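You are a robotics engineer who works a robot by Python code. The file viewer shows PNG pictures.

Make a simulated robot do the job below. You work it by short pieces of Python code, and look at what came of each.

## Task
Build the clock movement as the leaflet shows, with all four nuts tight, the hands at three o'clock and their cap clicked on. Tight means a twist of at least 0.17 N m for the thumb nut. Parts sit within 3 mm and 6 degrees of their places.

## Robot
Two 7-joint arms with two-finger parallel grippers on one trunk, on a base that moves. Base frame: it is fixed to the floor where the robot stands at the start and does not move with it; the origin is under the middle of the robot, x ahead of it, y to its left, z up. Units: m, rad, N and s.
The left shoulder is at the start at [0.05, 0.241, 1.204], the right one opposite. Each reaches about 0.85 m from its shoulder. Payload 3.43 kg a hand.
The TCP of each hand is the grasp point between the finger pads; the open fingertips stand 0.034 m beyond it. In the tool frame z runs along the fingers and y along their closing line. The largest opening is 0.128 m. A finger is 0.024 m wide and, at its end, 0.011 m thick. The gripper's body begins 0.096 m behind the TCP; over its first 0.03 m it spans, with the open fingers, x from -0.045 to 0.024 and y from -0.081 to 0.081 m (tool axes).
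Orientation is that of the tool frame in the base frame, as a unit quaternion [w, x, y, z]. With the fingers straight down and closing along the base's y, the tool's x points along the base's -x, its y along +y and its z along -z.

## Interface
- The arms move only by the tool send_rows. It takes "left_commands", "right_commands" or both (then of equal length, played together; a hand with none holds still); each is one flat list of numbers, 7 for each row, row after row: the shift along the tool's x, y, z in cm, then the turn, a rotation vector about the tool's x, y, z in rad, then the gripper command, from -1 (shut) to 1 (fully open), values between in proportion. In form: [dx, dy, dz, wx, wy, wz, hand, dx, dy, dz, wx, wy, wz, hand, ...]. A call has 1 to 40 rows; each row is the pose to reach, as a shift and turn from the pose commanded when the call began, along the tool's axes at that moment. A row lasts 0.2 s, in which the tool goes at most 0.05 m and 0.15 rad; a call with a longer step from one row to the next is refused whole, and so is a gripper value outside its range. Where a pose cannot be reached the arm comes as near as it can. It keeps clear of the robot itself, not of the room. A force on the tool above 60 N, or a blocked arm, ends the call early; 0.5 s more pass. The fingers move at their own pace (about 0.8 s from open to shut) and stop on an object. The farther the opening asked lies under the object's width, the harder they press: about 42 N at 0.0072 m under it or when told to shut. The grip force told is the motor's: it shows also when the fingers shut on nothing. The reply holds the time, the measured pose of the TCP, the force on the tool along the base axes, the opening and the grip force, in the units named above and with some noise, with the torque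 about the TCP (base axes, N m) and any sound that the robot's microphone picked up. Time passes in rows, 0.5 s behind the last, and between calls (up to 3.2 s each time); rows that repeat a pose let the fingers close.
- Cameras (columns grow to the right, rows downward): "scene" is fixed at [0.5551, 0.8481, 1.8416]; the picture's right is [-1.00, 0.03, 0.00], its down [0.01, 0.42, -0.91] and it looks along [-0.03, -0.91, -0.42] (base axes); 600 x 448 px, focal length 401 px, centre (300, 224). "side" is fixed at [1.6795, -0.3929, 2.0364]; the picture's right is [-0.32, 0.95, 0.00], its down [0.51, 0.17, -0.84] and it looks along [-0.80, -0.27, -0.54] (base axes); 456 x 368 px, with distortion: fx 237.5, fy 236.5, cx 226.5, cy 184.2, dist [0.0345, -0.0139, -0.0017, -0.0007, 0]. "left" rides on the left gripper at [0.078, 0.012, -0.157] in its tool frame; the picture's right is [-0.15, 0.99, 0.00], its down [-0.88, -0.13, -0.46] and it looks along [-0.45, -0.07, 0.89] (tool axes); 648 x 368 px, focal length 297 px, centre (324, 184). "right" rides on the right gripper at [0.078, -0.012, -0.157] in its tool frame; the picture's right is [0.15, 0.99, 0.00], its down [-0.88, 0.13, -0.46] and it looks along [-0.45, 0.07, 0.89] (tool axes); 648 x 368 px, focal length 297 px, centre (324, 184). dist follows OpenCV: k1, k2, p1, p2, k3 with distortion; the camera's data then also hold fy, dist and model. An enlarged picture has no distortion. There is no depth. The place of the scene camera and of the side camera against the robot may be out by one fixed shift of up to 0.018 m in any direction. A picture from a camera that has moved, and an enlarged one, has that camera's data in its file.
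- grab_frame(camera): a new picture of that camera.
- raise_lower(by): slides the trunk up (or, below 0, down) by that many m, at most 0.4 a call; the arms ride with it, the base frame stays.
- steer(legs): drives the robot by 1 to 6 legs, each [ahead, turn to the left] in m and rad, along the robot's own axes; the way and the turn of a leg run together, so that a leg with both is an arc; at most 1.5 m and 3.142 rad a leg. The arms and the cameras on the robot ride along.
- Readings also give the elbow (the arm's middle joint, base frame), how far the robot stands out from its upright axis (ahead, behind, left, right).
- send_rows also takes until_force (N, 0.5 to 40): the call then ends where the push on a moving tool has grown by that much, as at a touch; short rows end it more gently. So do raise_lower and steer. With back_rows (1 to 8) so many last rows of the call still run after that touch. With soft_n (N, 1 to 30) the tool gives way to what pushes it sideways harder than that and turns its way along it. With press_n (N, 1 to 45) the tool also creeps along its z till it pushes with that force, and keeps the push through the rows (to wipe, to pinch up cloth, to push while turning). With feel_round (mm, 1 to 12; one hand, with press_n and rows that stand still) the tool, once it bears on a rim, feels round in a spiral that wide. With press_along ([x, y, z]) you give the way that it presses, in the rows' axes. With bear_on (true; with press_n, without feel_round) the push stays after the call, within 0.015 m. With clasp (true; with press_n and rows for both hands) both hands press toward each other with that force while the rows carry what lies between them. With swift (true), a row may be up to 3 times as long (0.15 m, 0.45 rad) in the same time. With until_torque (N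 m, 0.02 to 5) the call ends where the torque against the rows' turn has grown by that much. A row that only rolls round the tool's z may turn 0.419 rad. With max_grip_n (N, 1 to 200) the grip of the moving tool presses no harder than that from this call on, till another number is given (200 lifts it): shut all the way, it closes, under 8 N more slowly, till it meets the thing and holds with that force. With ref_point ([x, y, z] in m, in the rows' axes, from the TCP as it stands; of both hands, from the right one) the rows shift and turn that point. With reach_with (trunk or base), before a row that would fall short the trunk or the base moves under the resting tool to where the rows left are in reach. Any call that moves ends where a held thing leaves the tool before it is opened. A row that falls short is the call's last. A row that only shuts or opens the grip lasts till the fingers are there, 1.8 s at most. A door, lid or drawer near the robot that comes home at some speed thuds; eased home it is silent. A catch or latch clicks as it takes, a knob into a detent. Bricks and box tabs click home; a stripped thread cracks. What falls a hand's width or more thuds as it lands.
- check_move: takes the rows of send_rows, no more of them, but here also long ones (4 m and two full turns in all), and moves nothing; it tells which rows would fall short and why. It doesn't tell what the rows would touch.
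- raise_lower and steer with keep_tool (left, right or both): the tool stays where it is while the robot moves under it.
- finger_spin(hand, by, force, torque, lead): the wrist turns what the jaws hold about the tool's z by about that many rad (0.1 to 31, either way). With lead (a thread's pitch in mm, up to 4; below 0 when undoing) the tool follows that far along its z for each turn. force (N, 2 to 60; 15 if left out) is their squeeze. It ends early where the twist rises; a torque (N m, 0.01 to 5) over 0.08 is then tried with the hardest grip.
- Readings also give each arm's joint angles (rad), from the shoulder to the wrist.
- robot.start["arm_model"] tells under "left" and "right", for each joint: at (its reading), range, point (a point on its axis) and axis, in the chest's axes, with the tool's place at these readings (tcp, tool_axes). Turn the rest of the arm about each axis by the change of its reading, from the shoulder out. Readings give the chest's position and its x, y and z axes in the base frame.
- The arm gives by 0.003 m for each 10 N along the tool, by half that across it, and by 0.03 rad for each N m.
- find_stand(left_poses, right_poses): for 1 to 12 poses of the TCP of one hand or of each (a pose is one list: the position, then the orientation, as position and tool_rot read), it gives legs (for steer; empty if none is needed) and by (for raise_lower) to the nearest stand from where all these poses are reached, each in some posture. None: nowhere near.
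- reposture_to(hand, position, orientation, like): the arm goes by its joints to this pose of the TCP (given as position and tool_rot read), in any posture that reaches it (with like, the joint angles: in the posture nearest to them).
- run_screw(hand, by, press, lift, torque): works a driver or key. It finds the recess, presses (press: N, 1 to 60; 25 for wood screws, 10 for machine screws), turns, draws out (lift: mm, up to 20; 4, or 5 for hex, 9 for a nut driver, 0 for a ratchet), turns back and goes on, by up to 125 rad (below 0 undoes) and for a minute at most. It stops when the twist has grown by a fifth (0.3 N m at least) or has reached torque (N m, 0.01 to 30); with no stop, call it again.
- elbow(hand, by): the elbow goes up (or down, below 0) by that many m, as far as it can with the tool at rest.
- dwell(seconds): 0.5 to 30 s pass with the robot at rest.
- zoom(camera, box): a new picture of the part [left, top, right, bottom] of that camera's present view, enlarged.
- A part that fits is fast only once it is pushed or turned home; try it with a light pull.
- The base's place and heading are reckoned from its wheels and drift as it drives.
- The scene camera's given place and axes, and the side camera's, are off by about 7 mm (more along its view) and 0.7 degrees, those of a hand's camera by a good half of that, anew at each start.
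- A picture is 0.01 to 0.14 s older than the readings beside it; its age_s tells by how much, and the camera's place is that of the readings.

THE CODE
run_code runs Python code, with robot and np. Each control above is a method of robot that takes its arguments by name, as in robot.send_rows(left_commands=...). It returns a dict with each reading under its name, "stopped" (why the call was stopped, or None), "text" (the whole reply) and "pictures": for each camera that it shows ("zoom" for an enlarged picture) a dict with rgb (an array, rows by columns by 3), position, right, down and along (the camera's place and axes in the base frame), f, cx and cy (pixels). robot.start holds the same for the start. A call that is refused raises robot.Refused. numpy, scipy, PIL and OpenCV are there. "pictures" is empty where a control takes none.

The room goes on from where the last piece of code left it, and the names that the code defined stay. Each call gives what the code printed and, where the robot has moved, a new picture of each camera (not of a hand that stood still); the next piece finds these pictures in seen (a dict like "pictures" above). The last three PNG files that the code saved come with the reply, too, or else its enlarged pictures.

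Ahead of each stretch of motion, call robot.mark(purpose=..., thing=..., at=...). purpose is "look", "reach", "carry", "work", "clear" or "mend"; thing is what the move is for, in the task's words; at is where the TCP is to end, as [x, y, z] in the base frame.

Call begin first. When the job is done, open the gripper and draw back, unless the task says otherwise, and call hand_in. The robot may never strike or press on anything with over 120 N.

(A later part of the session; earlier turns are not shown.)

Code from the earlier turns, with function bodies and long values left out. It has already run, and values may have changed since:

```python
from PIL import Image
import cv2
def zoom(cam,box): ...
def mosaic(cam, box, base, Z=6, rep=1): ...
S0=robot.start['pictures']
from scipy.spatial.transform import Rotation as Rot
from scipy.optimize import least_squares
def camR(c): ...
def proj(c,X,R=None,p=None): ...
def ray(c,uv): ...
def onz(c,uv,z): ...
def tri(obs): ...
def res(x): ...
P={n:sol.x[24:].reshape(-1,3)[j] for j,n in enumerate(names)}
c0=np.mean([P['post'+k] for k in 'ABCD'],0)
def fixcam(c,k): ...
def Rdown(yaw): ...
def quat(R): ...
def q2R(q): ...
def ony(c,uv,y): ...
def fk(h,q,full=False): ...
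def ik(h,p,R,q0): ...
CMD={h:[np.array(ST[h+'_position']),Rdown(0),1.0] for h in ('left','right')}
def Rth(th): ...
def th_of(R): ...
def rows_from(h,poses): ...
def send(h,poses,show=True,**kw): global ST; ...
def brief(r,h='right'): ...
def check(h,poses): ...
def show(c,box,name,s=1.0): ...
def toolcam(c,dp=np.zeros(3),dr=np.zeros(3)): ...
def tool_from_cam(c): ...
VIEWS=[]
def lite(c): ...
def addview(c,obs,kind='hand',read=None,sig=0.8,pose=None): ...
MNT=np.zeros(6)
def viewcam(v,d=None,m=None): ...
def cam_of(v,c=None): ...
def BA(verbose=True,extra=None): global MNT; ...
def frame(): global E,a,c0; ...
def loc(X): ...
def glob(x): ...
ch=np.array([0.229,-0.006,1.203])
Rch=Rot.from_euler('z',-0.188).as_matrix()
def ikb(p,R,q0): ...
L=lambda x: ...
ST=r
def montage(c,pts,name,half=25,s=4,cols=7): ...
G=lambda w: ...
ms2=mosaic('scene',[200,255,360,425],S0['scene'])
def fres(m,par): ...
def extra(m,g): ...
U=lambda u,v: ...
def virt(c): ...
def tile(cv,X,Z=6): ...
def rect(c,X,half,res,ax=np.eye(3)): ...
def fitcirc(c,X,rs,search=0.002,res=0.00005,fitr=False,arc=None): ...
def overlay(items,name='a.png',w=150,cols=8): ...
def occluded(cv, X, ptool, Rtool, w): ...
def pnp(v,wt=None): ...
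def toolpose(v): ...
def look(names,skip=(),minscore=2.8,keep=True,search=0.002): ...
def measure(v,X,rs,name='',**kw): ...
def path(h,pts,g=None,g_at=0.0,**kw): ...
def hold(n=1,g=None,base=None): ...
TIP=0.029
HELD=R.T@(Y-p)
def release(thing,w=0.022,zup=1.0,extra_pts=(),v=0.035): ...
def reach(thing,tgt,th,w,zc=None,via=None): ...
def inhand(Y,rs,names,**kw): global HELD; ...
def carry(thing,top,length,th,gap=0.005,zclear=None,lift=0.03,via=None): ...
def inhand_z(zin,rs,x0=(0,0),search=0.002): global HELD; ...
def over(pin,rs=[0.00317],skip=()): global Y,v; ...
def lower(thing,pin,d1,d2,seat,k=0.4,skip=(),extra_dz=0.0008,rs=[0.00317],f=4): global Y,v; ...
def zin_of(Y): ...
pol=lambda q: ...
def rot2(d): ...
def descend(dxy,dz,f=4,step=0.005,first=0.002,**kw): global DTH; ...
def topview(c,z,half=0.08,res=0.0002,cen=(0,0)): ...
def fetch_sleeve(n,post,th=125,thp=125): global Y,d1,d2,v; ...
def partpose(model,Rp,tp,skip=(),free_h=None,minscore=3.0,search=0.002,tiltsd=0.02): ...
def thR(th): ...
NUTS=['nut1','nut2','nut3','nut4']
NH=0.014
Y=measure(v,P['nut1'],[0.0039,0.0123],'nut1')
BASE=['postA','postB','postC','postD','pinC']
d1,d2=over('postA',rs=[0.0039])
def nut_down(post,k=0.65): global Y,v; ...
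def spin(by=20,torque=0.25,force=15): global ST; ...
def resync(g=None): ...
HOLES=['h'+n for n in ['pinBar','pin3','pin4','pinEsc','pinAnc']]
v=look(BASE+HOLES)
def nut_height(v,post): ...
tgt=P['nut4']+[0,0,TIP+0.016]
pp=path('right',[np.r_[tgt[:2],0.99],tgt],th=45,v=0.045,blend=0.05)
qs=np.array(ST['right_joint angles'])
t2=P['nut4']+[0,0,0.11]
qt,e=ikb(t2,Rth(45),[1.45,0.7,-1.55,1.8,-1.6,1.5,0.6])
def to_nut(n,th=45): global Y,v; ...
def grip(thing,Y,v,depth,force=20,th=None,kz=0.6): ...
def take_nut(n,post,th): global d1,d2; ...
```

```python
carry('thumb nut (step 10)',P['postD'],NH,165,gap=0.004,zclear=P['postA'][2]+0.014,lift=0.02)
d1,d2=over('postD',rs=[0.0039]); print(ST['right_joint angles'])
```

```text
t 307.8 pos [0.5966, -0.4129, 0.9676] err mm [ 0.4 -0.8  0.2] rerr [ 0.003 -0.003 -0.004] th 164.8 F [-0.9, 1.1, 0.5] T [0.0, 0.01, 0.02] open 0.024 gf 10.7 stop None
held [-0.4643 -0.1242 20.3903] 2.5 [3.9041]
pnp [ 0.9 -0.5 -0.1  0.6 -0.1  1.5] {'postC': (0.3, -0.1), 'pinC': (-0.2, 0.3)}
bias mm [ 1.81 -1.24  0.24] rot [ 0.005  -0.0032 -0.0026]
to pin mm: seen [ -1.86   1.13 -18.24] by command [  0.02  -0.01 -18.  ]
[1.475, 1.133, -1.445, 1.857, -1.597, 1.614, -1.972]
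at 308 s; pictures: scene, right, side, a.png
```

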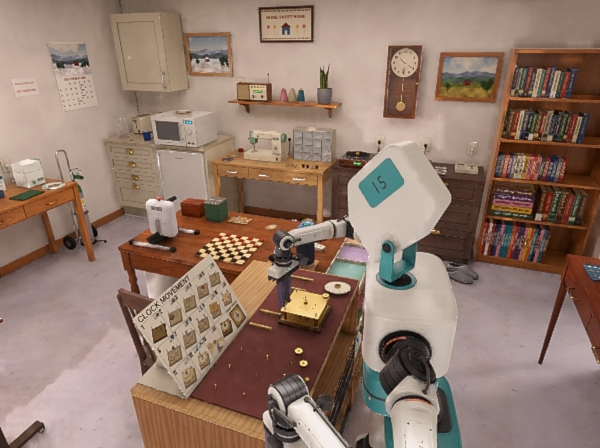

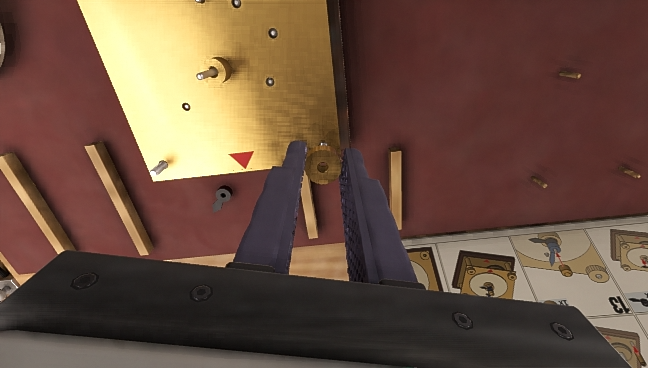

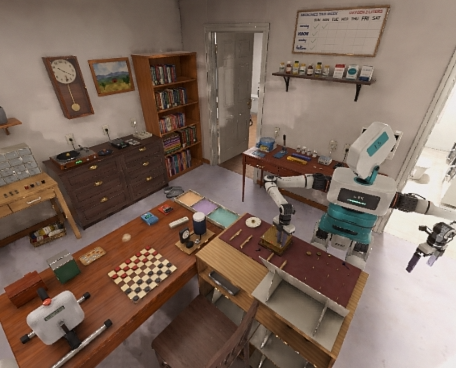

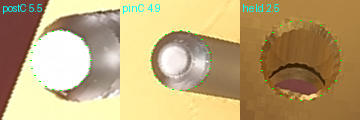

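```python
KP=np.diag([0.001]*3+[0.003]*3)**2
def kf(pm,Rm,sp=0.001,sr=0.003):
    """keep my reckoning of the commanded pose in step with what is measured"""
    global KP
    p,R,g=CMD['right']; z=np.r_[np.asarray(pm)-p-[0,0,0.0002],Rot.from_matrix(Rm@R.T).as_rotvec()]
    K=KP@np.linalg.inv(KP+np.diag([sp]*3+[sr]*3)**2); x=K@z; KP=(np.eye(6)-K)@KP
    CMD['right']=[p+x[:3],Rot.from_rotvec(x[3:]).as_matrix()@R,g]
_send=send
def send(h,poses,**kw):
    global KP
    p0=CMD[h][0].copy(); r=_send(h,poses,**kw)
    if h=='right':
        d=CMD[h][0]-p0; Fm=np.eye(6); Fm[:3,3:]=-np.array([[0,-d[2],d[1]],[d[2],0,-d[0]],[-d[1],d[0],0]]); KP=Fm@KP@Fm.T
        if r['stopped']: KP=KP+np.diag([0.0002,0.0002,0.002,0,0,0])**2
        elif np.linalg.norm(r['right_force'])<3: kf(r['right_position'],q2R(r['right_tool_rot']))
    return r
p,R=toolpose(v); kf(p,R)
d2=P['postD']-(CMD['right'][0]+CMD['right'][1]@HELD); print(d2*1e3)
NSEAT=0.9255
it=nut_down('postD',k=0.6)
Image.fromarray(np.hstack([it[1]['rgb'],zoom('scene',[260,290,310,327])['rgb'][40:408]])).save('b.png')
```

```text
[ -0.9198   0.5609 -18.0213]
t 310.1 pos [0.5944, -0.4117, 0.9501] err mm [-1.2  0.1  4.4] rerr [ 0.001 -0.002 -0.003] th 164.8 F [-0.1, -0.1, 0.1] T [-0.02, 0.01, -0.03] open 0.0239 gf 9.8 stop stopped in row 8 (right hand): the force on the tool changed by as much as was asked; the commanded pose now lies on the row's line, as far along as the tool got
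clock: 310.1
left_position: [0.5691, 0.2939, 1.0001]
left_tool_rot: [0.0, -0.301, 0.954, 0.0]
left_force: [-0.1, -0.4, -0.2]
left_ft_torque: [0.0, -0.02, 0.01]
left_opening: 0.1278
left_grasp_force: 0.1
left_joint angles: [2.046, 1.642, -1.888, 2.396, 1.663, -1.698, 1.566]
left_elbow: [0.3805, 0.5263, 1.1943]
right_position: [0.5944, -0.4117, 0.9501]
right_tool_rot: [0.001, 0.314, 0.949, 0.002]
ri
held [-0.1556 -0.1176 20.3903] 3.5 [3.8935]
pnp [ 1.2  0.2 -0.4  1.  -0.2  1.4] {'postC': (0.4, -0.0), 'pinC': (-0.1, 0.2)}
bias mm [ 0.56 -0.28  0.03] rot [ 0.0023 -0.002  -0.0015]
over seat mm 4.24 off pin [-0.2  0.3]
at 310 s; pictures: scene, right, side, b.png
```

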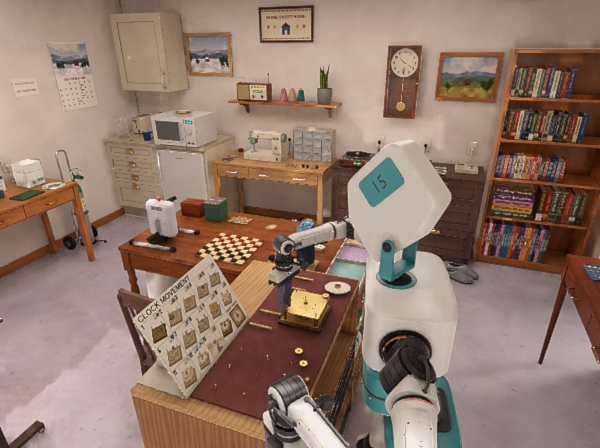

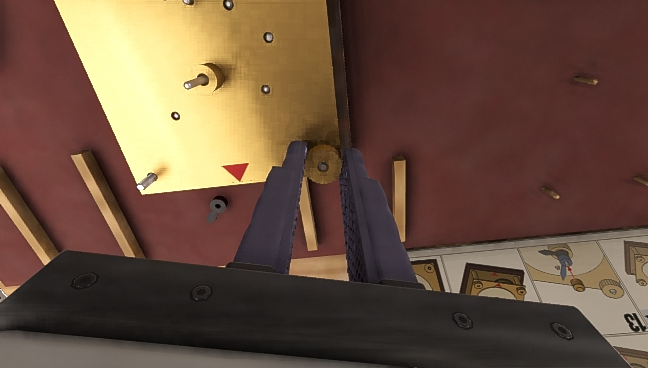

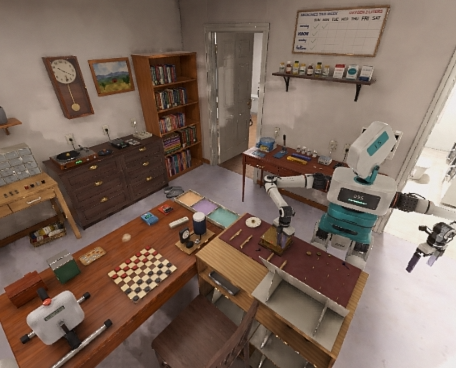

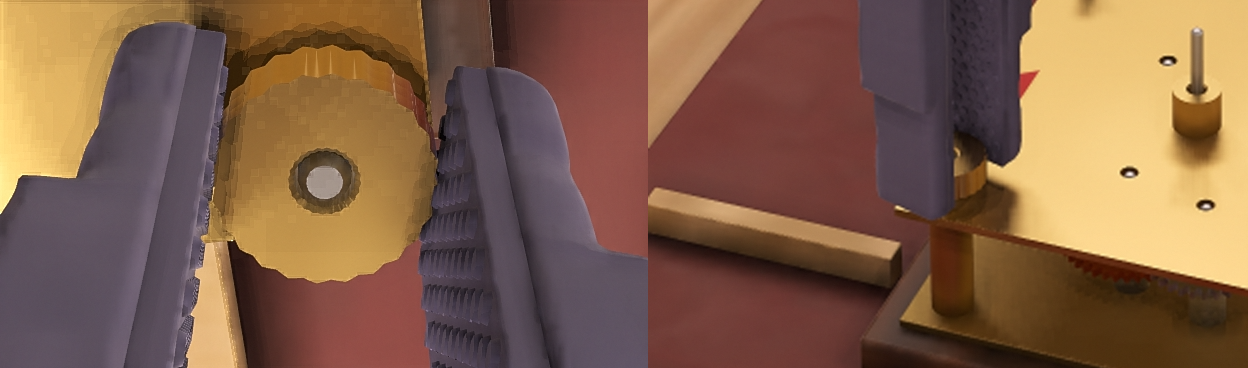

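```python
def roll_rows(th1,dz=0.0,g=None,step=23.0,dxy=(0,0)):
    p0,R0,g0=CMD['right']; t0=(th_of(R0)+130)%360-130; n=int(np.ceil(abs(th1-t0)/step))
    return [(p0+np.array([dxy[0],dxy[1],-dz])*k/n,R0@Rot.from_euler('z',-np.radians(th1-t0)*k/n).as_matrix(),g0 if g is None else g) for k in range(1,n+1)]
robot.mark(purpose='work',thing='thumb nut (step 10)',at=L(CMD['right'][0]-[0,0,0.001]))
ps=roll_rows(-85)
r=_send('right',ps,press_n=2,until_torque=0.15)
print([l for l in r['text'].split('\n') if not l.startswith(('left_','right_','chest','trunk','robot','stands'))],r['right_joint angles'])
v=look(BASE,keep=False); t=nut_height(v,'postD'); Image.fromarray(t['rgb']).save('b.png')
```

```text
t 313.0 pos [0.5962, -0.4142, 0.9496] err mm [ 0.6 -2.4 -0.5] rerr [-0.004 -0.007 -0.002] th -85.1 F [0.9, -2.9, 1.2] T [-0.1, -0.07, 0.05] open 0.0227 gf 11.3 stop None
['clock: 313.0', "right joints allow a turn about the tool's z of: [0.524, -5.411]"] [1.292, 1.124, -1.283, 1.864, -1.679, 1.634, 2.389]
pnp [-0.5 -0.4  0.1  0.2 -0.   2.9] {'postB': (0.5, -5.3), 'postD': (0.0, 5.3), 'pinC': (-8.6, -0.1)}
bias mm [ 0.43 -1.65 -0.7 ] rot [-0.0027 -0.0051 -0.0011]
postD nut top under post tip mm 0.89 scores 6.5 3.5
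at 313 s; pictures: scene, right, side, b.png
```

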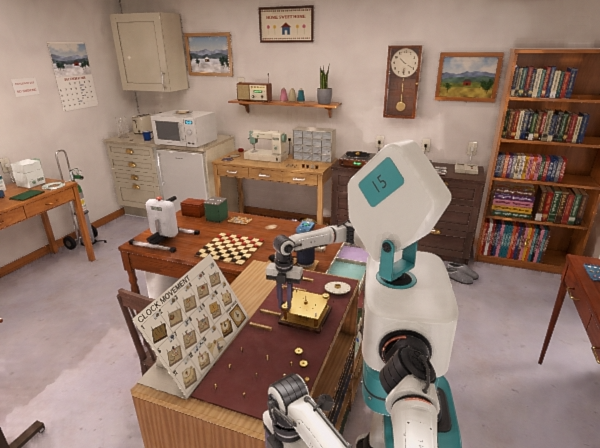

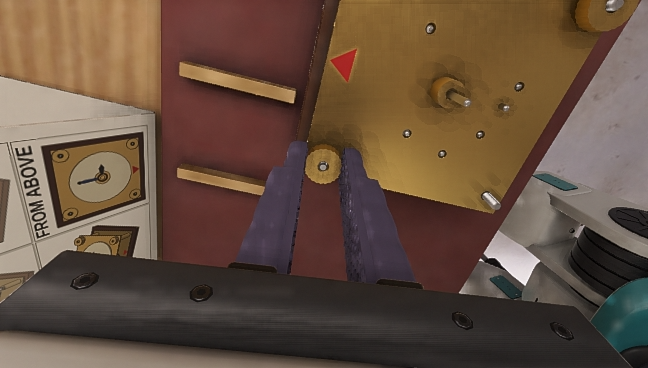

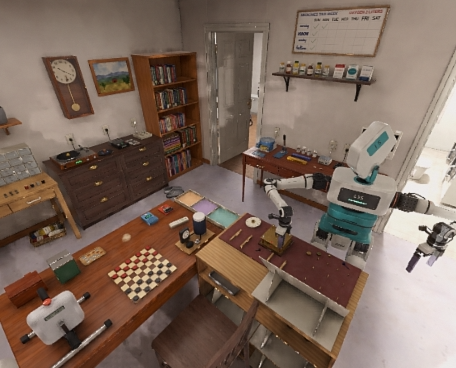

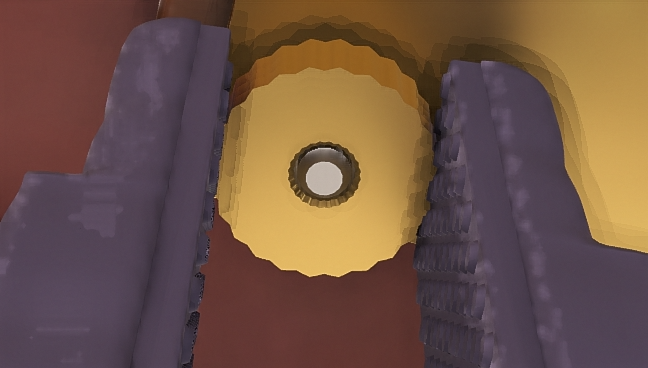

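```python
v=look(BASE+HOLES,keep=False,search=0.004); overlay(v['items'],cols=10,w=120)
def basefit(v):
    """shift and turn of the base on the mat, taking the hand's pose from the readings"""
    nm=list(v['obs']); uv=np.array([v['obs'][n] for n in nm]); X=np.array([P[n] for n in nm])
    def f(x):
        Xn=(X-c0)@Rot.from_euler('z',x[8]).as_matrix().T+c0+[x[6],x[7],0]; R,p=viewcam(v,x[:6]); e=(proj(v['c'],Xn,R,p)-uv)/np.array([[3.0 if n[0]=='h' else 1.0] for n in nm]); e=e.ravel()
        return np.r_[np.sign(e)*np.sqrt(2*np.log1p(e*e/2)),x[:3]/v['sp'],x[3:6]/v['sr'],x[6:8]/0.01,x[8]/0.1]
    s=least_squares(f,np.zeros(9),x_scale=1e-3); print('base shift mm',(s.x[6:8]*1e3).round(2),'turn deg',np.degrees(s.x[8]).round(2),'res',np.abs(s.fun[:2*len(nm)]).max().round(1)); return s.x
x=basefit(v)
ms3=mosaic('scene',[200,255,360,425],S0['scene'])
A_=ms2['rgb'][230:500,440:830].astype(float); B_=ms3['rgb'][230:500,440:830].astype(float)
Image.fromarray(np.hstack([B_,np.dstack([A_.mean(2),B_.mean(2),B_.mean(2)])]).astype(np.uint8)).resize((1560,540),Image.LANCZOS).save('b.png')
```

```text
pnp [-0.4 -0.  -0.1  1.7 -1.2  7.1] {'postB': (0.1, -3.9), 'postD': (-0.1, 2.0), 'pinC': (-5.1, -0.6), 'hpinBar': (-5.3, 4.2), 'hpin3': (0.3, 3.3), 'hpin4': (1.5, 0.9), 'hpinEsc': (1.1, -0.6), 'hpinAnc': (-0.8, -1.6)}
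bias mm [ 0.46 -1.24 -0.83] rot [-0.0013 -0.0063  0.0031]
base shift mm [-0.09  0.58] turn deg -0.72 res 1.0
at 313 s; pictures: a.png, b.png
```

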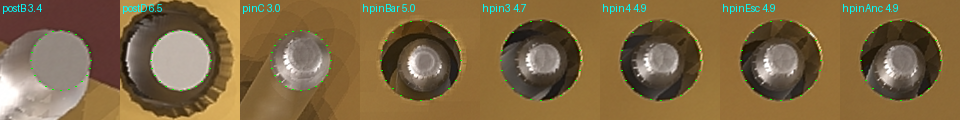

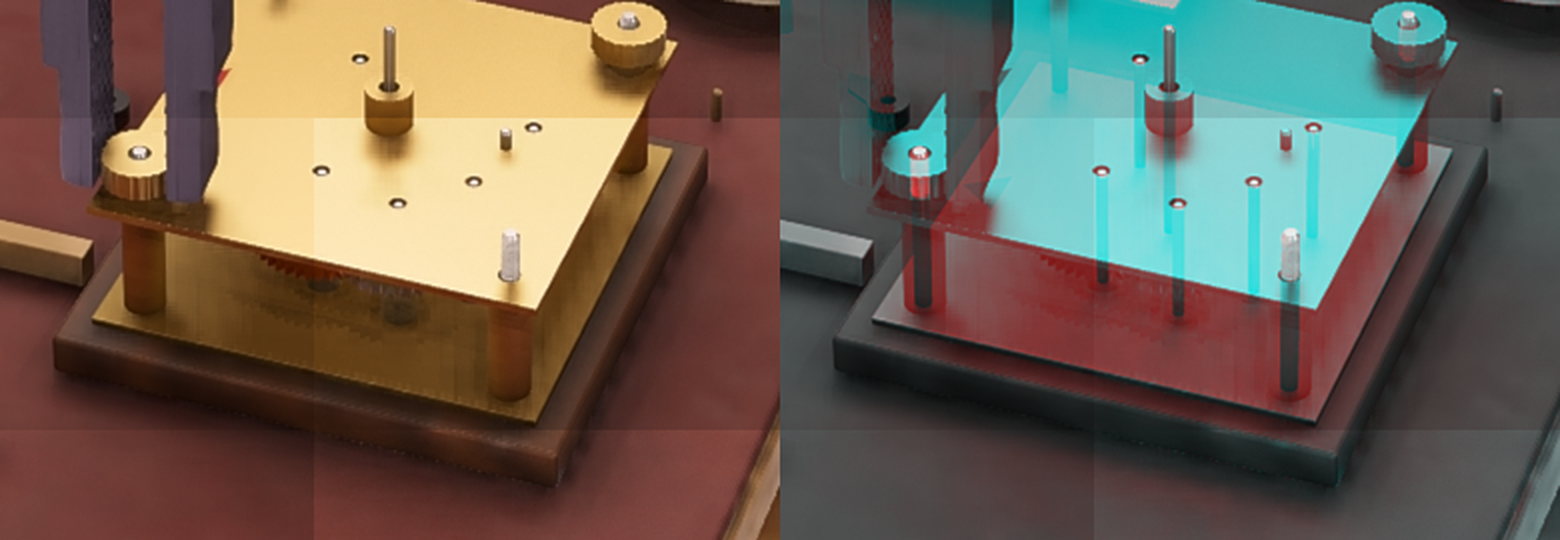

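```python
def nut_depth():
    g=robot.grab_frame(camera='right')['pictures']['right']; cv=toolcam(virt(g),MNT[:3],MNT[3:])
    zt_=ST['right_position'][2]-P['postA'][2]; X=np.array([0,0,zt_]); t=tile(cv,X)
    Yp,s,_=fitcirc(t,X,[0.002]); Yn,s2,_=fitcirc(t,Yp+[0,0,0.002],[0.0039,0.01233],search=0.0015)
    d=Yn-cv['position']; d=d/d[2]; dz=((Yp-Yn)[:2]@d[:2])/(d[:2]@d[:2]); dep=Yn[2]+dz-Yp[2]
    print('nut under post tip mm',round(dep*1e3,2),'post in tool',(Yp*1e3).round(2),round(s,1),round(s2,1)); return dep,Yp,t
def stroke(th0=165,th1=-85,dxy=(0,0),dz0=0.0):
    robot.mark(purpose='work',thing='thumb nut (step 10)',at=L(CMD['right'][0]-[0,0,0.0007]))
    save=CMD['right']; ps=hold(1,G(0.033)); CMD['right']=list(ps[-1])
    ps+=roll_rows(th0,dz=dz0,dxy=dxy); CMD['right']=list(ps[-1]); ps+=hold(1,-1); CMD['right']=list(ps[-1])
    ps+=roll_rows(th1,dz=(th0-th1)/360*0.001); CMD['right']=save
    r=_send('right',ps,max_grip_n=11,until_torque=0.15)
    x=[l for l in r['text'].split('\n') if not l.startswith(('left_','right_','chest','trunk','robot','stands','clock','right joints'))]
    if x: print(x)
    return r
CMD['right'][0][2]=0.9492
r=stroke(dxy=(0.0002,-0.0007))
dep,Yp,t=nut_depth(); Image.fromarray(t['rgb']).save('b.png')
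```

```text
t 319.9 pos [0.5953, -0.4137, 0.9484] err mm [-0.5 -1.2 -0.1] rerr [ 0.004 -0.004 -0.002] th -85.1 F [0.3, 0.1, -0.4] T [0.0, -0.05, 0.04] open 0.0243 gf 10.9 stop None
nut under post tip mm 1.69 post in tool [-0.11 -0.08 19.35] 6.1 3.7
at 320 s; pictures: scene, side, b.png
```

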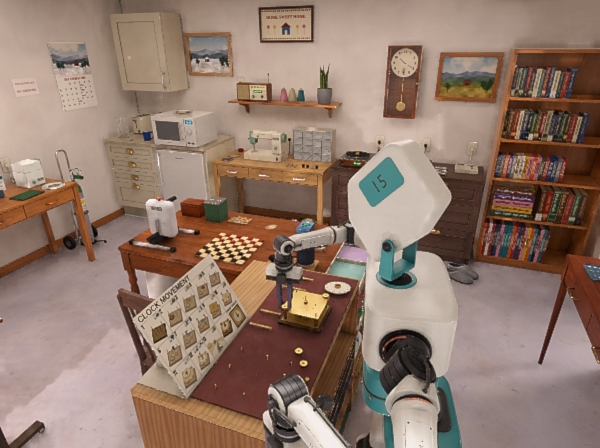

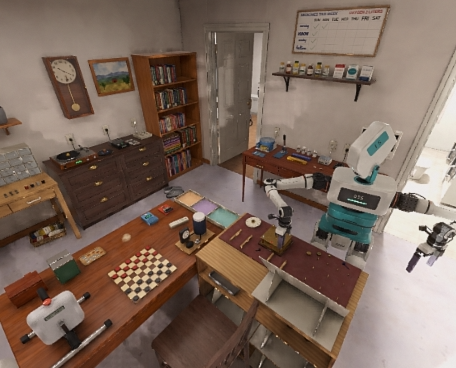

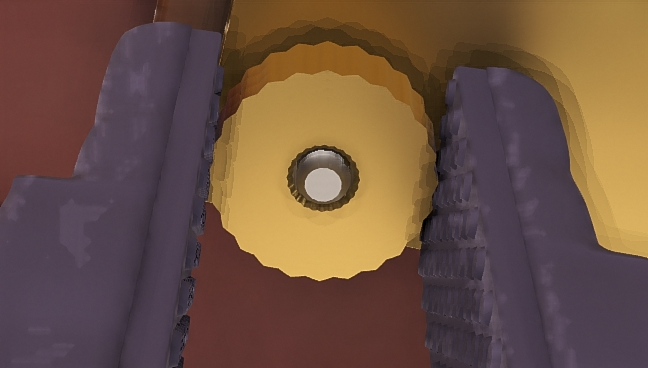

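```python
for k in range(2):
    r=stroke(dz0=0.0003); dep,Yp,t=nut_depth()
    if r['stopped']: break
Image.fromarray(t['rgb']).save('b.png')
```

```text
t 327.0 pos [0.5955, -0.4137, 0.9467] err mm [-0.3 -1.2 -0.8] rerr [ 0.001 -0.003 -0.001] th -85.0 F [-1.3, -1.6, 0.7] T [-0.01, -0.01, -0.01] open 0.0228 gf 11.9 stop None
nut under post tip mm 2.34 post in tool [ 0.48 -0.13 17.65] 6.2 3.4
t 333.7 pos [0.5958, -0.413, 0.9466] err mm [-0.  -0.5  0.1] rerr [-0.001 -0.004 -0.005] th -85.3 F [-0.1, -0.2, 0.4] T [-0.02, -0.05, 0.02] open 0.0242 gf 11.3 stop None
nut under post tip mm 3.02 post in tool [ 0.17 -0.08 17.55] 5.8 3.9
at 334 s; pictures: scene, side, b.png
```

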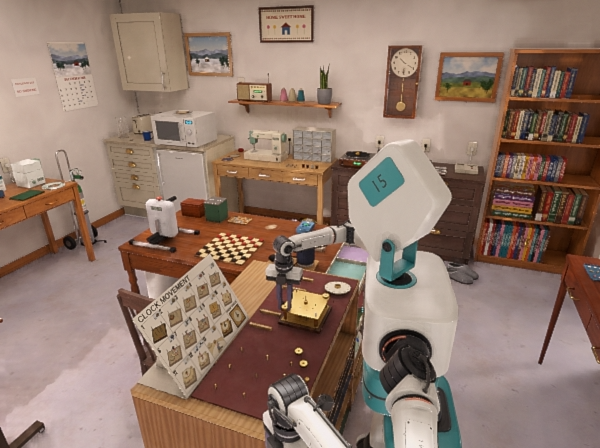

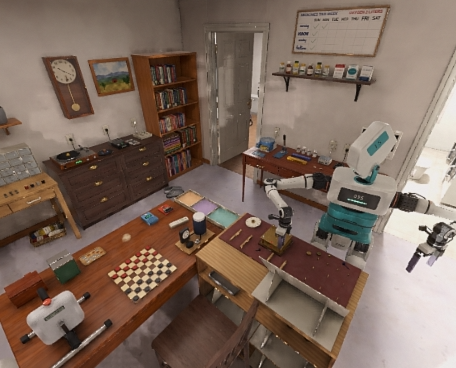

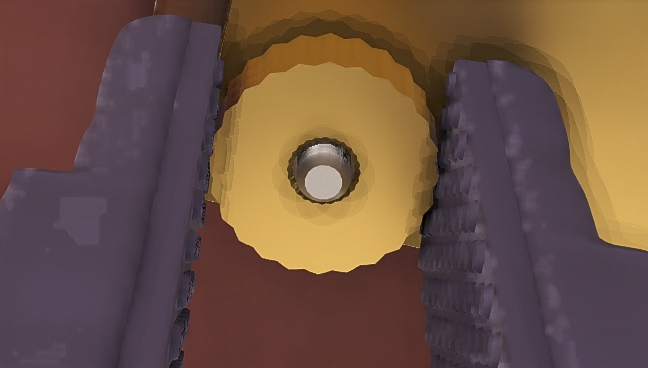

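```python
def snug(th0=165,th1=-85,step=12.0):
    robot.mark(purpose='work',thing='thumb nut (step 10)',at=L(CMD['right'][0]-[0,0,0.0007]))
    save=CMD['right']; ps=hold(1,G(0.033)); CMD['right']=list(ps[-1])
    ps+=roll_rows(th0); CMD['right']=list(ps[-1]); ps+=hold(1,-1); CMD['right']=list(ps[-1])
    ps+=roll_rows(th1,dz=(th0-th1)/360*0.001,step=step); CMD['right']=save
    r=_send('right',ps,max_grip_n=11,until_torque=0.1)
    print([l for l in r['text'].split('\n') if not l.startswith(('left_','right_','chest','trunk','robot','stands','clock','right joints'))])
    if r['stopped']:
        t0=(th_of(q2R(r['right_tool_rot']))+130)%360-130; t1=(th_of(CMD['right'][1])+130)%360-130
        CMD['right'][1]=CMD['right'][1]@Rot.from_euler('z',-np.radians(t0-t1)).as_matrix(); CMD['right'][0]=CMD['right'][0]+[0,0,(t0-t1)/360*0.001]
    return r
r=snug(); dep,Yp,t=nut_depth(); Image.fromarray(t['rgb']).save('b.png')
```

```text
t 340.4 pos [0.5961, -0.4132, 0.9465] err mm [ 0.3 -0.7  0.7] rerr [-0.004 -0.01   2.587] th 63.2 F [-1.0, 0.8, -0.4] T [0.08, 0.01, -0.02] open 0.0227 gf 11.3 stop stopped in row 22 (right hand): the torque grew by the amount asked; the commanded pose is now the measured one
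['stopped in row 22 (right hand): the torque grew by the amount asked; the commanded pose is now the measured one']
nut under post tip mm 3.21 post in tool [-0.31 -0.07 17.45] 6.8 4.0
at 340 s; pictures: scene, right, side, b.png
```

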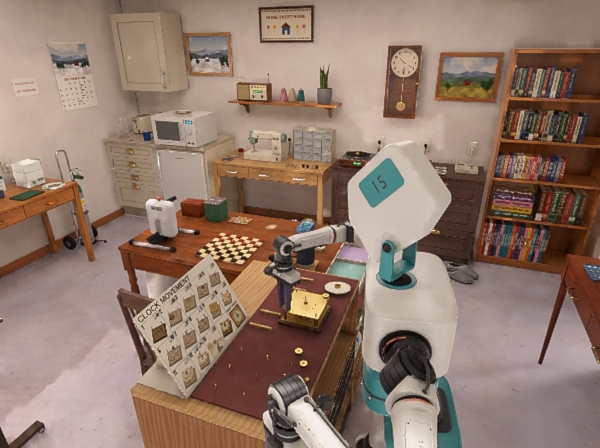

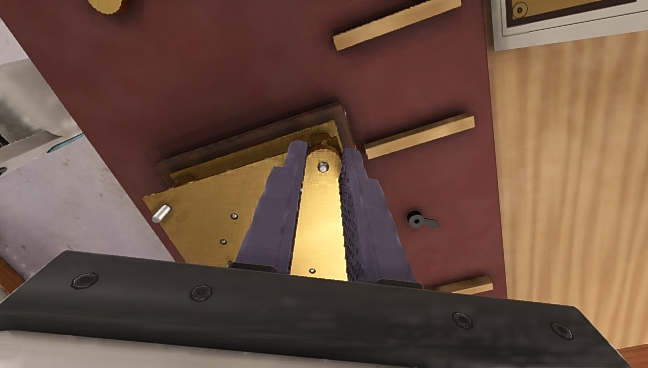

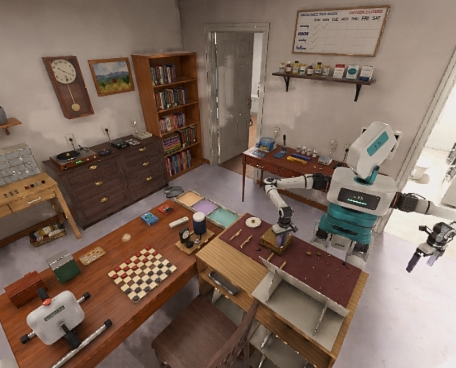

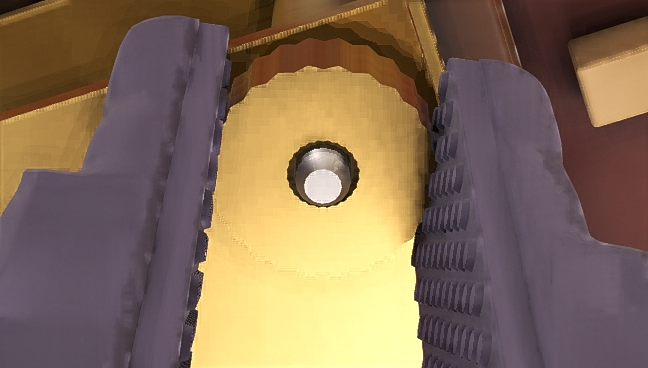

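```python
r=spin(by=1.5,force=40,torque=0.25)
dep,Yp,t=nut_depth(); Image.fromarray(t['rgb']).save('b.png')
```

```text
{'stopped': 'the twist at the wrist rose to the torque asked for', 'clock': 350.8, 'fingers rolled': 0.192, 'strokes': 2}

t 350.8 pos [0.596, -0.4133, 0.9465] err mm [ 0.2 -0.8  0.3] rerr [ 0.002 -0.003 -0.413] th 39.6 F [0.4, -0.3, 0.5] T [-0.01, 0.01, 0.02] open 0.0349 gf 0.1 stop the twist at the wrist rose to the torque asked for
[1.307, 1.126, -1.311, 1.859, -1.67, 1.618, 0.209]
nut under post tip mm 3.3 post in tool [-0.27 -0.07 17.45] 4.1 2.6
at 351 s; pictures: scene, right, side, b.png
```

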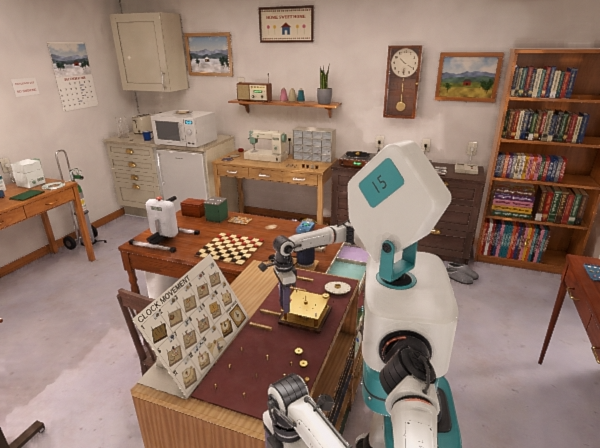

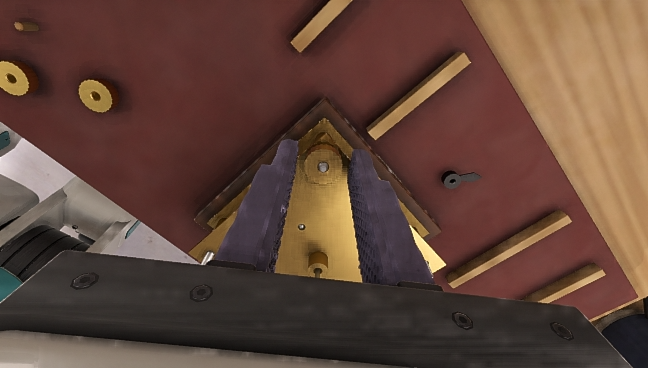

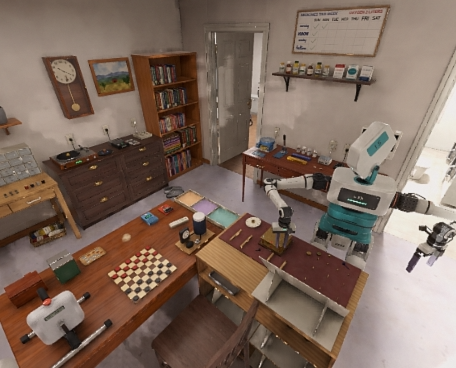

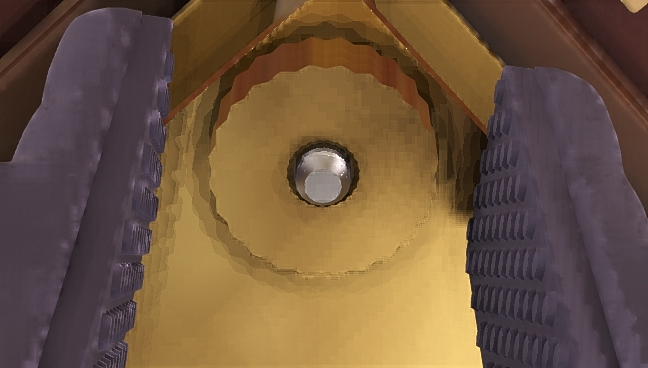

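```python
def after_spin():
    global KP
    gg=robot.grab_frame(camera='right')['pictures']['right']; pc,Rc_=tool_from_cam(gg); Rm=q2R(ST['right_tool_rot'])
    CMD['right']=[(pc+np.array(ST['right_position']))/2,Rth(th_of(Rm)),G(ST['right_opening'])]
    KP=np.diag([0.001]*3+[0.004]*3)**2; kf(CMD['right'][0],Rot.from_matrix([Rm,Rc_]).mean().as_matrix())
def rise(thing,zup):
    p0=CMD['right'][0]; top=np.r_[p0[:2],zup]; robot.mark(purpose='clear',thing=thing,at=L(top)); return send('right',path('right',[top],v=0.03))
after_spin(); rise('thumb nut (step 10)',0.975)
to_nut('nut3',th=80)
def take_nut(n,post,th):
    global d1,d2
    grip('thumb nut (step 10)',Y,v,0.0085,force=14); NUTS.remove(n)
    it,s=inhand_z(zin_of(Y),[0.0039])
    assert 0.020<ST['right_opening']<0.026 and s>1.7
    carry('thumb nut (step 10)',P[post],NH,th,gap=0.004,zclear=P['postA'][2]+0.014 if post!='postC' else None,lift=0.02)
    d1,d2=over(post,rs=[0.0039]); print(ST['right_joint angles'])
take_nut('nut3','postB',190)
```

```text
t 351.6 pos [0.5959, -0.412, 0.9737] err mm [-0.2  1.5 -1.3] rerr [ 0. -0.  0.] th 39.6 F [-0.2, -0.7, 0.0] T [0.02, -0.04, 0.01] open 0.0349 gf 0.0 stop None
t 353.7 pos [0.5333, -0.1795, 0.9117] err mm [ 1.2 -1.   0.6] rerr [-0.    -0.     0.003] th 80.2 F [0.9, -0.1, 1.0] T [-0.03, -0.02, -0.03] open 0.0349 gf 0.1 stop None
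[1.279, 0.639, -1.457, 2.194, -1.796, 1.656, 0.316] [0.4464, -0.4668, 1.1264]
pnp [0. 0. 0. 0. 0. 0.] {}
bias mm [ 0.72 -0.65  0.99] rot [0.0004 0.0008 0.0027]
nut3 moved mm [-0.31 -0.51  0.  ] score 3.3 r [ 3.92 12.34] in tool mm [-0.31 -1.24 46.09]
t 356.2 pos [0.5309, -0.1795, 0.8855] err mm [-0.4 -0.9 -0.5] rerr [-0.     0.     0.003] th 80.2 F [-0.3, 0.0, 0.3] T [-0.02, 0.02, 0.02] open 0.0229 gf 12.3 stop None
z [0.8859 0.8855 0.8863]
held [ 1.0131 -0.0898 19.7297] 3.2 [3.9234]
t 361.5 pos [0.482, -0.3676, 0.9671] err mm [-0.  -0.2  0.4] rerr [-0.    -0.002 -0.002] th -170.1 F [0.2, 0.6, -0.3] T [0.02, 0.02, 0.03] open 0.0229 gf 11.9 stop None
held [ 0.9997 -0.0846 19.7297] 2.9 [3.9227]
pnp [ 0.3  0.6  0.2 -0.3  0.3  0.9] {'postA': (-0.2, -0.1), 'pinC': (0.5, 0.2)}
bias mm [0.16 0.73 0.3 ] rot [-0.0005  0.0004 -0.0006]
to pin mm: seen [ -0.15  -0.71 -18.3 ] by command [  0.     0.01 -18.  ]
[1.3, 1.37, -1.279, 2.344, -1.59, 1.627, -2.166]
at 362 s; pictures: scene, right, side, b.png, a.png
```

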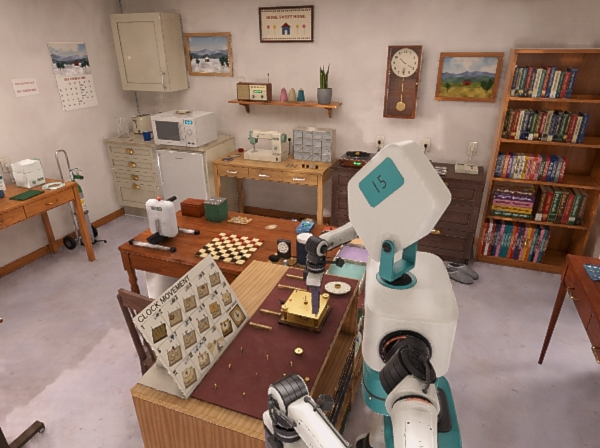

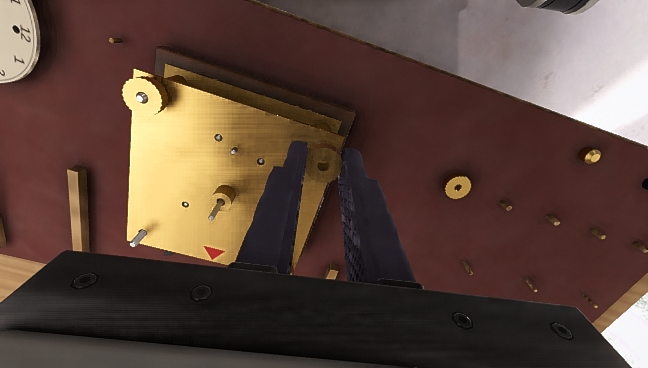

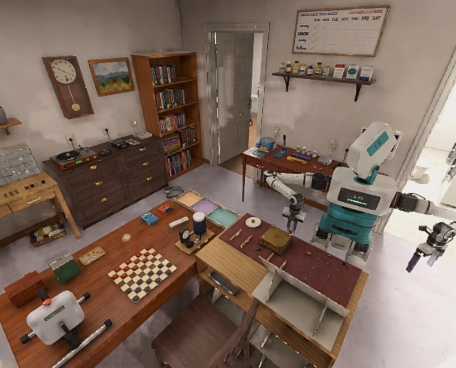

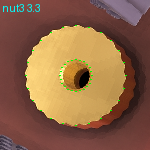

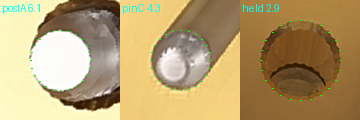

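```python
def first_turn(th1):
    global KP
    p0,R0,g0=CMD['right']; off=np.r_[HELD[:2],0]; cen=p0+R0@off
    ps=[(cen-R@off,R,g) for p,R,g in roll_rows(th1)]
    robot.mark(purpose='work',thing='thumb nut (step 10)',at=L(ps[-1][0]-[0,0,0.001]))
    r=_send('right',ps,press_n=2,until_torque=0.15)
    print([l for l in r['text'].split('\n') if not l.startswith(('left_','right_','chest','trunk','robot','stands','clock'))],r['right_joint angles'])
    gg=robot.grab_frame(camera='right')['pictures']['right']
    CMD['right'][0]=np.r_[CMD['right'][0][:2],(tool_from_cam(gg)[0][2]+r['right_position'][2])/2-0.0003]
    return r
it=nut_down('postB',k=0.6)
assert ST['stopped'] and abs(Y[2]-0.9295)<0.0025
nut_depth()
r=first_turn(-90); dep,Yp,t=nut_depth(); Image.fromarray(t['rgb']).save('b.png')
```

```text
t 363.7 pos [0.481, -0.3684, 0.9486] err mm [-0.9 -0.6  3.7] rerr [-0.    -0.002 -0.002] th -170.1 F [0.6, 0.2, -0.3] T [-0.01, 0.05, 0.02] open 0.0229 gf 12.7 stop stopped in row 8 (right hand): the force on the tool changed by as much as was asked; the commanded pose now lies on the row's line, as far along as the tool got
clock: 363.7
left_position: [0.5692, 0.294, 1.0002]
left_tool_rot: [0.0, -0.301, 0.954, 0.0]
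left_force: [0.5, 0.9, 0.8]
left_ft_torque: [-0.02, 0.0, 0.02]
left_opening: 0.1278
left_grasp_force: 0.1
left_joint angles: [2.047, 1.641, -1.888, 2.396, 1.665, -1.698, 1.566]
left_elbow: [0.3808, 0.5273, 1.1963]
right_position: [0.481, -0.3684, 0.9486]
right_tool_rot: [0.001, 0.1, 0.995, 0.0]
right_force
held [ 1.1889 -0.0888 19.7297] 3.9 [3.9135]
pnp [ 0.8  0.3 -0.   0.1 -0.2  0.8] {'postA': (0.1, 0.2)}
bias mm [ 0.47  0.23 -0.21] rot [-0.0002  0.0013 -0.002 ]
over seat mm 3.16 off pin [ 0.16 -0.17]
nut under post tip mm 0.32 post in tool [ 1.13 -0.09 19.55] 5.3 2.8
t 366.9 pos [0.482, -0.367, 0.9483] err mm [ 0.9 -0.5 -0.3] rerr [ 0.003 -0.    -0.004] th -90.2 F [-1.2, 0.1, -0.8] T [-0.02, 0.05, 0.01] open 0.0229 gf 12.5 stop None
["right joints allow a turn about the tool's z of: [0.175, -5.585]"] [1.065, 1.358, -1.103, 2.342, -1.662, 1.62, 2.717]
nut under post tip mm 1.03 post in tool [ 0.91 -0.04 19.25] 6.1 3.5
at 367 s; pictures: scene, right, side, b.png
```

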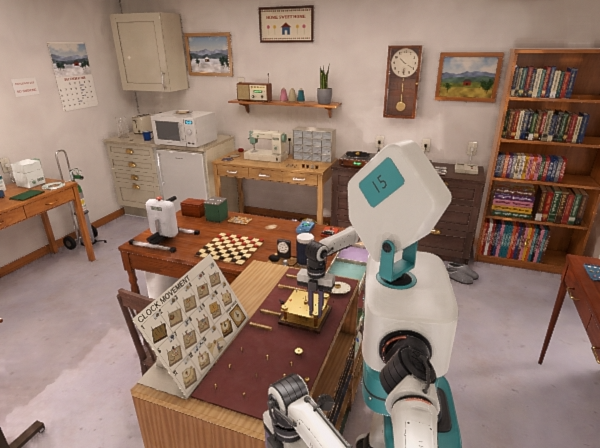

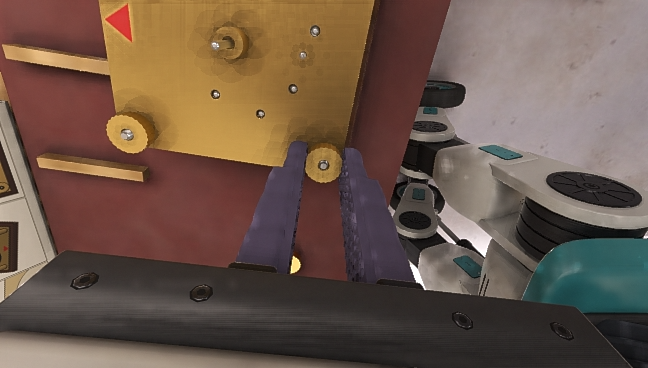

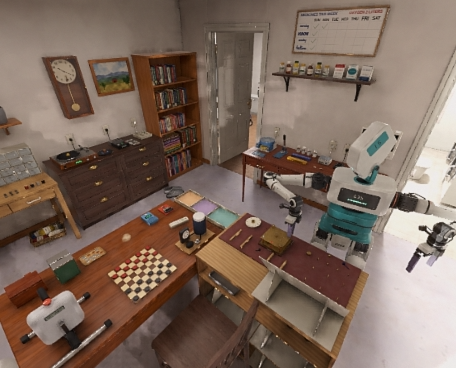

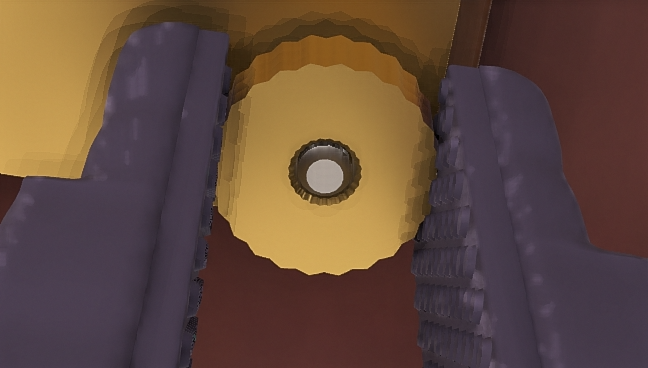

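```python
def finish_nut(th0,th1):
    global dep,Yp,t
    dxy=(CMD['right'][1]@np.r_[Yp[:2],0])[:2]
    for k in range(2):
        r=stroke(th0,th1,dxy=dxy,dz0=0.0003); dxy=(0,0); dep,Yp,t=nut_depth()
        assert not r['stopped']
    r=snug(th0,th1); dep,Yp,t=nut_depth()
    assert dep>0.0029
    r=spin(by=1.5,force=40,torque=0.25); dep,Yp,t=nut_depth(); Image.fromarray(t['rgb']).save('b.png')
finish_nut(200,-85)
```

```text
t 374.6 pos [0.48, -0.3687, 0.946] err mm [-0.8 -1.3 -1.2] rerr [-0.006 -0.002 -0.002] th -85.1 F [-2.7, -3.3, 0.4] T [-0.04, -0.01, 0.0] open 0.0229 gf 11.1 stop None
nut under post tip mm 1.76 post in tool [-0.55 -0.12 16.95] 6.1 3.8
t 382.5 pos [0.4812, -0.3654, 0.9455] err mm [ 0.4  2.  -0.6] rerr [ 0.004 -0.002 -0.002] th -85.1 F [0.3, 0.3, -0.9] T [-0.01, 0.0, -0.02] open 0.0229 gf 12.0 stop None
nut under post tip mm 2.59 post in tool [ 0.83 -0.07 16.45] 5.8 3.8
t 392.3 pos [0.4812, -0.3678, 0.9434] err mm [ 0.4 -0.4 -1.9] rerr [-0.002 -0.001  0.004] th -84.8 F [-3.3, -1.4, 0.1] T [-0.09, 0.01, 0.09] open 0.0229 gf 11.1 stop None
[]
nut under post tip mm 3.22 post in tool [ 0.32 -0.13 14.35] 5.6 3.2
{'stopped': 'the twist at the wrist rose to the torque asked for', 'clock': 408.9, 'fingers rolled': 0.367, 'strokes': 2}

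t 408.9 pos [0.4812, -0.3675, 0.9434] err mm [ 0.4 -0.1 -1.9] rerr [-0.002 -0.001  0.463] th -58.5 F [-1.0, 0.1, -0.5] T [0.01, -0.02, -0.02] open 0.0353 gf 0.1 stop the twist at the wrist rose to the torque asked for
[1.011, 1.353, -1.063, 2.344, -1.682, 1.623, 2.164]
nut under post tip mm 3.25 post in tool [ 0.68 -0.1  14.35] 4.4 3.2
at 409 s; pictures: scene, right, side, b.png
```

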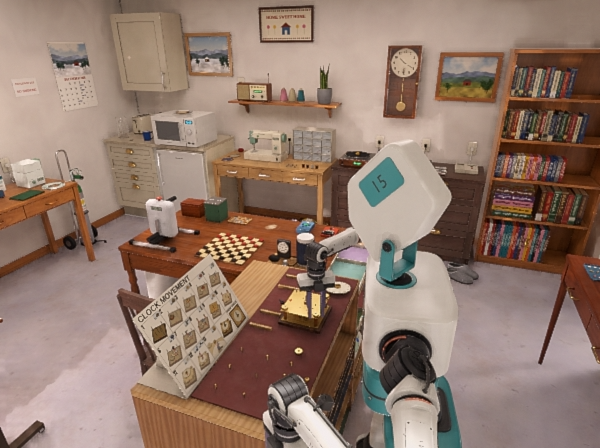

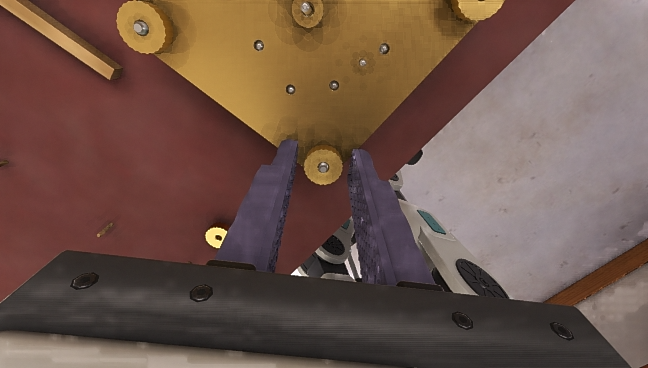

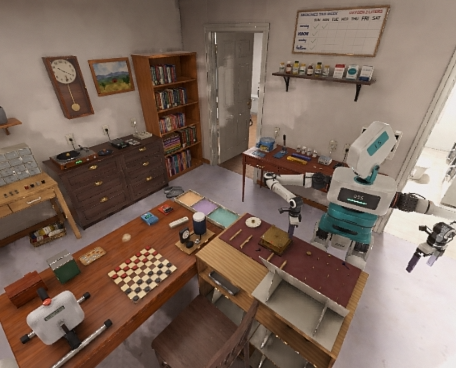

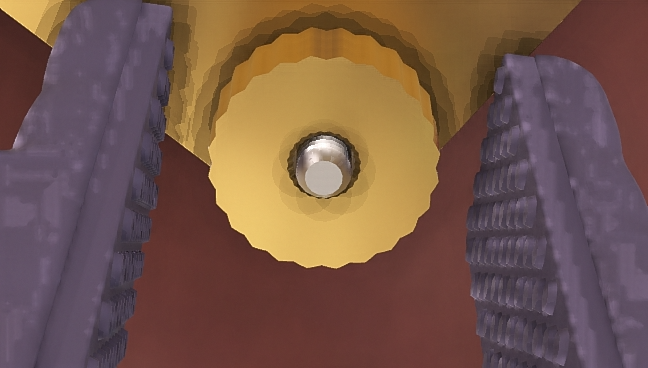

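```python
after_spin(); rise('thumb nut (step 10)',0.975)
to_nut('nut2',th=20)
take_nut('nut2','postC',170)
```

```text
t 409.7 pos [0.4809, -0.3674, 0.9767] err mm [ 0.3 -0.1  1.7] rerr [-0.001 -0.001 -0.002] th -58.6 F [-0.9, -0.4, 0.0] T [0.02, 0.01, 0.0] open 0.0353 gf 0.0 stop None
t 413.1 pos [0.5467, -0.2378, 0.9096] err mm [-0.6  0.3 -1.3] rerr [-0.002  0.004 -0.002] th 19.9 F [-0.3, -0.2, 0.5] T [-0.01, 0.0, 0.0] open 0.0353 gf 0.1 stop None
[1.185, 0.806, -1.356, 2.171, -1.829, 1.665, 1.157] [0.4024, -0.4992, 1.1234]
pnp [0. 0. 0. 0. 0. 0.] {}
bias mm [-0.48 -0.75 -0.17] rot [-0.002   0.0013 -0.0003]
nut2 moved mm [-0.08 -1.52  0.  ] score 2.5 r [ 3.94 12.21] in tool mm [ 0.69  0.66 44.3 ]
t 415.2 pos [0.5467, -0.2392, 0.8853] err mm [-0.9 -0.1 -1.2] rerr [-0.004  0.002 -0.002] th 19.9 F [-0.5, -0.6, -0.3] T [0.0, 0.04, 0.02] open 0.0242 gf 11.6 stop None
z [0.8857 0.8853 0.8865]
held [ 0.2662 -0.0871 19.9312] 2.3 [3.9315]
t 422.2 pos [0.5524, -0.528, 0.9676] err mm [0.8 0.  0.7] rerr [ 0.003 -0.003  0.003] th 170.2 F [-0.1, 0.1, -0.6] T [0.02, 0.03, -0.01] open 0.0242 gf 11.5 stop None
held [ 0.2716 -0.0761 19.9312] 2.5 [3.9311]
pnp [ 0.1 -0.5 -0.2 -0.5  0.1 -0.4] {'postD': (-0.1, 0.1)}
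bias mm [0.69 0.21 0.61] rot [ 0.0008 -0.0024  0.0017]
to pin mm: seen [ -0.99  -0.26 -18.63] by command [ -0.25  -0.04 -18.02]
[1.222, 1.367, -1.175, 1.754, -1.63, 1.634, -2.414]
at 422 s; pictures: scene, right, side, b.png, a.png
```

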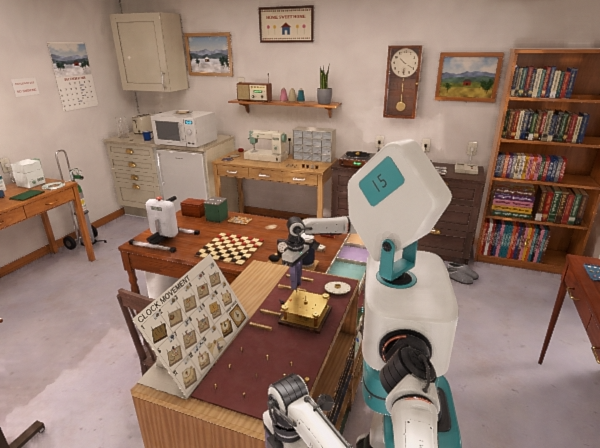

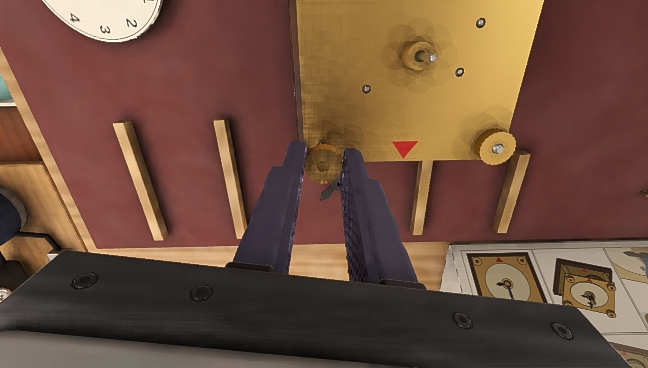

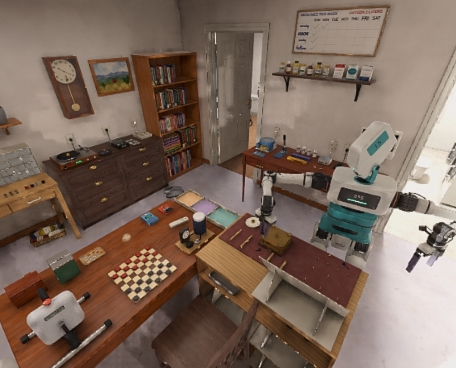

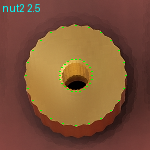

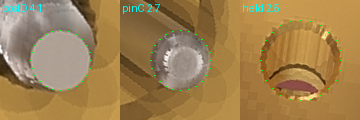

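```python
def base_moved():
    m=mosaic('scene',[200,255,360,425],S0['scene']); out=[]
    for (y0,y1,x0,x1) in [(385,430,455,500),(440,480,695,740),(295,340,775,805)]:
        A_=cv2.Laplacian(cv2.GaussianBlur(ms2['rgb'][y0:y1,x0:x1].mean(2),(0,0),1),cv2.CV_64F); B_=cv2.Laplacian(cv2.GaussianBlur(m['rgb'][y0:y1,x0:x1].mean(2),(0,0),1),cv2.CV_64F)
        out.append(np.round(cv2.phaseCorrelate(A_,B_,cv2.createHanningWindow(A_.shape[::-1],cv2.CV_64F))[0],1))
    print('corner shifts px',out); return np.abs(out).max()
assert base_moved()<1.0
it=nut_down('postC',k=0.6)
assert ST['stopped'] and abs(Y[2]-0.9295)<0.0025
nut_depth()
r=first_turn(-110); dep,Yp,t=nut_depth(); Image.fromarray(t['rgb']).save('b.png')
```

```text
corner shifts px [array([0.2, 0.6]), array([1.6, 1.6]), array([0.1, 1.1])]
Traceback (most recent call last):
  File "code86", line 8, in <module>
    assert base_moved()<1.0
           ^^^^^^^^^^^^^^^^
AssertionError
at 422 s; pictures: 871_zoom.png, 872_zoom.png, 873_zoom.png
```

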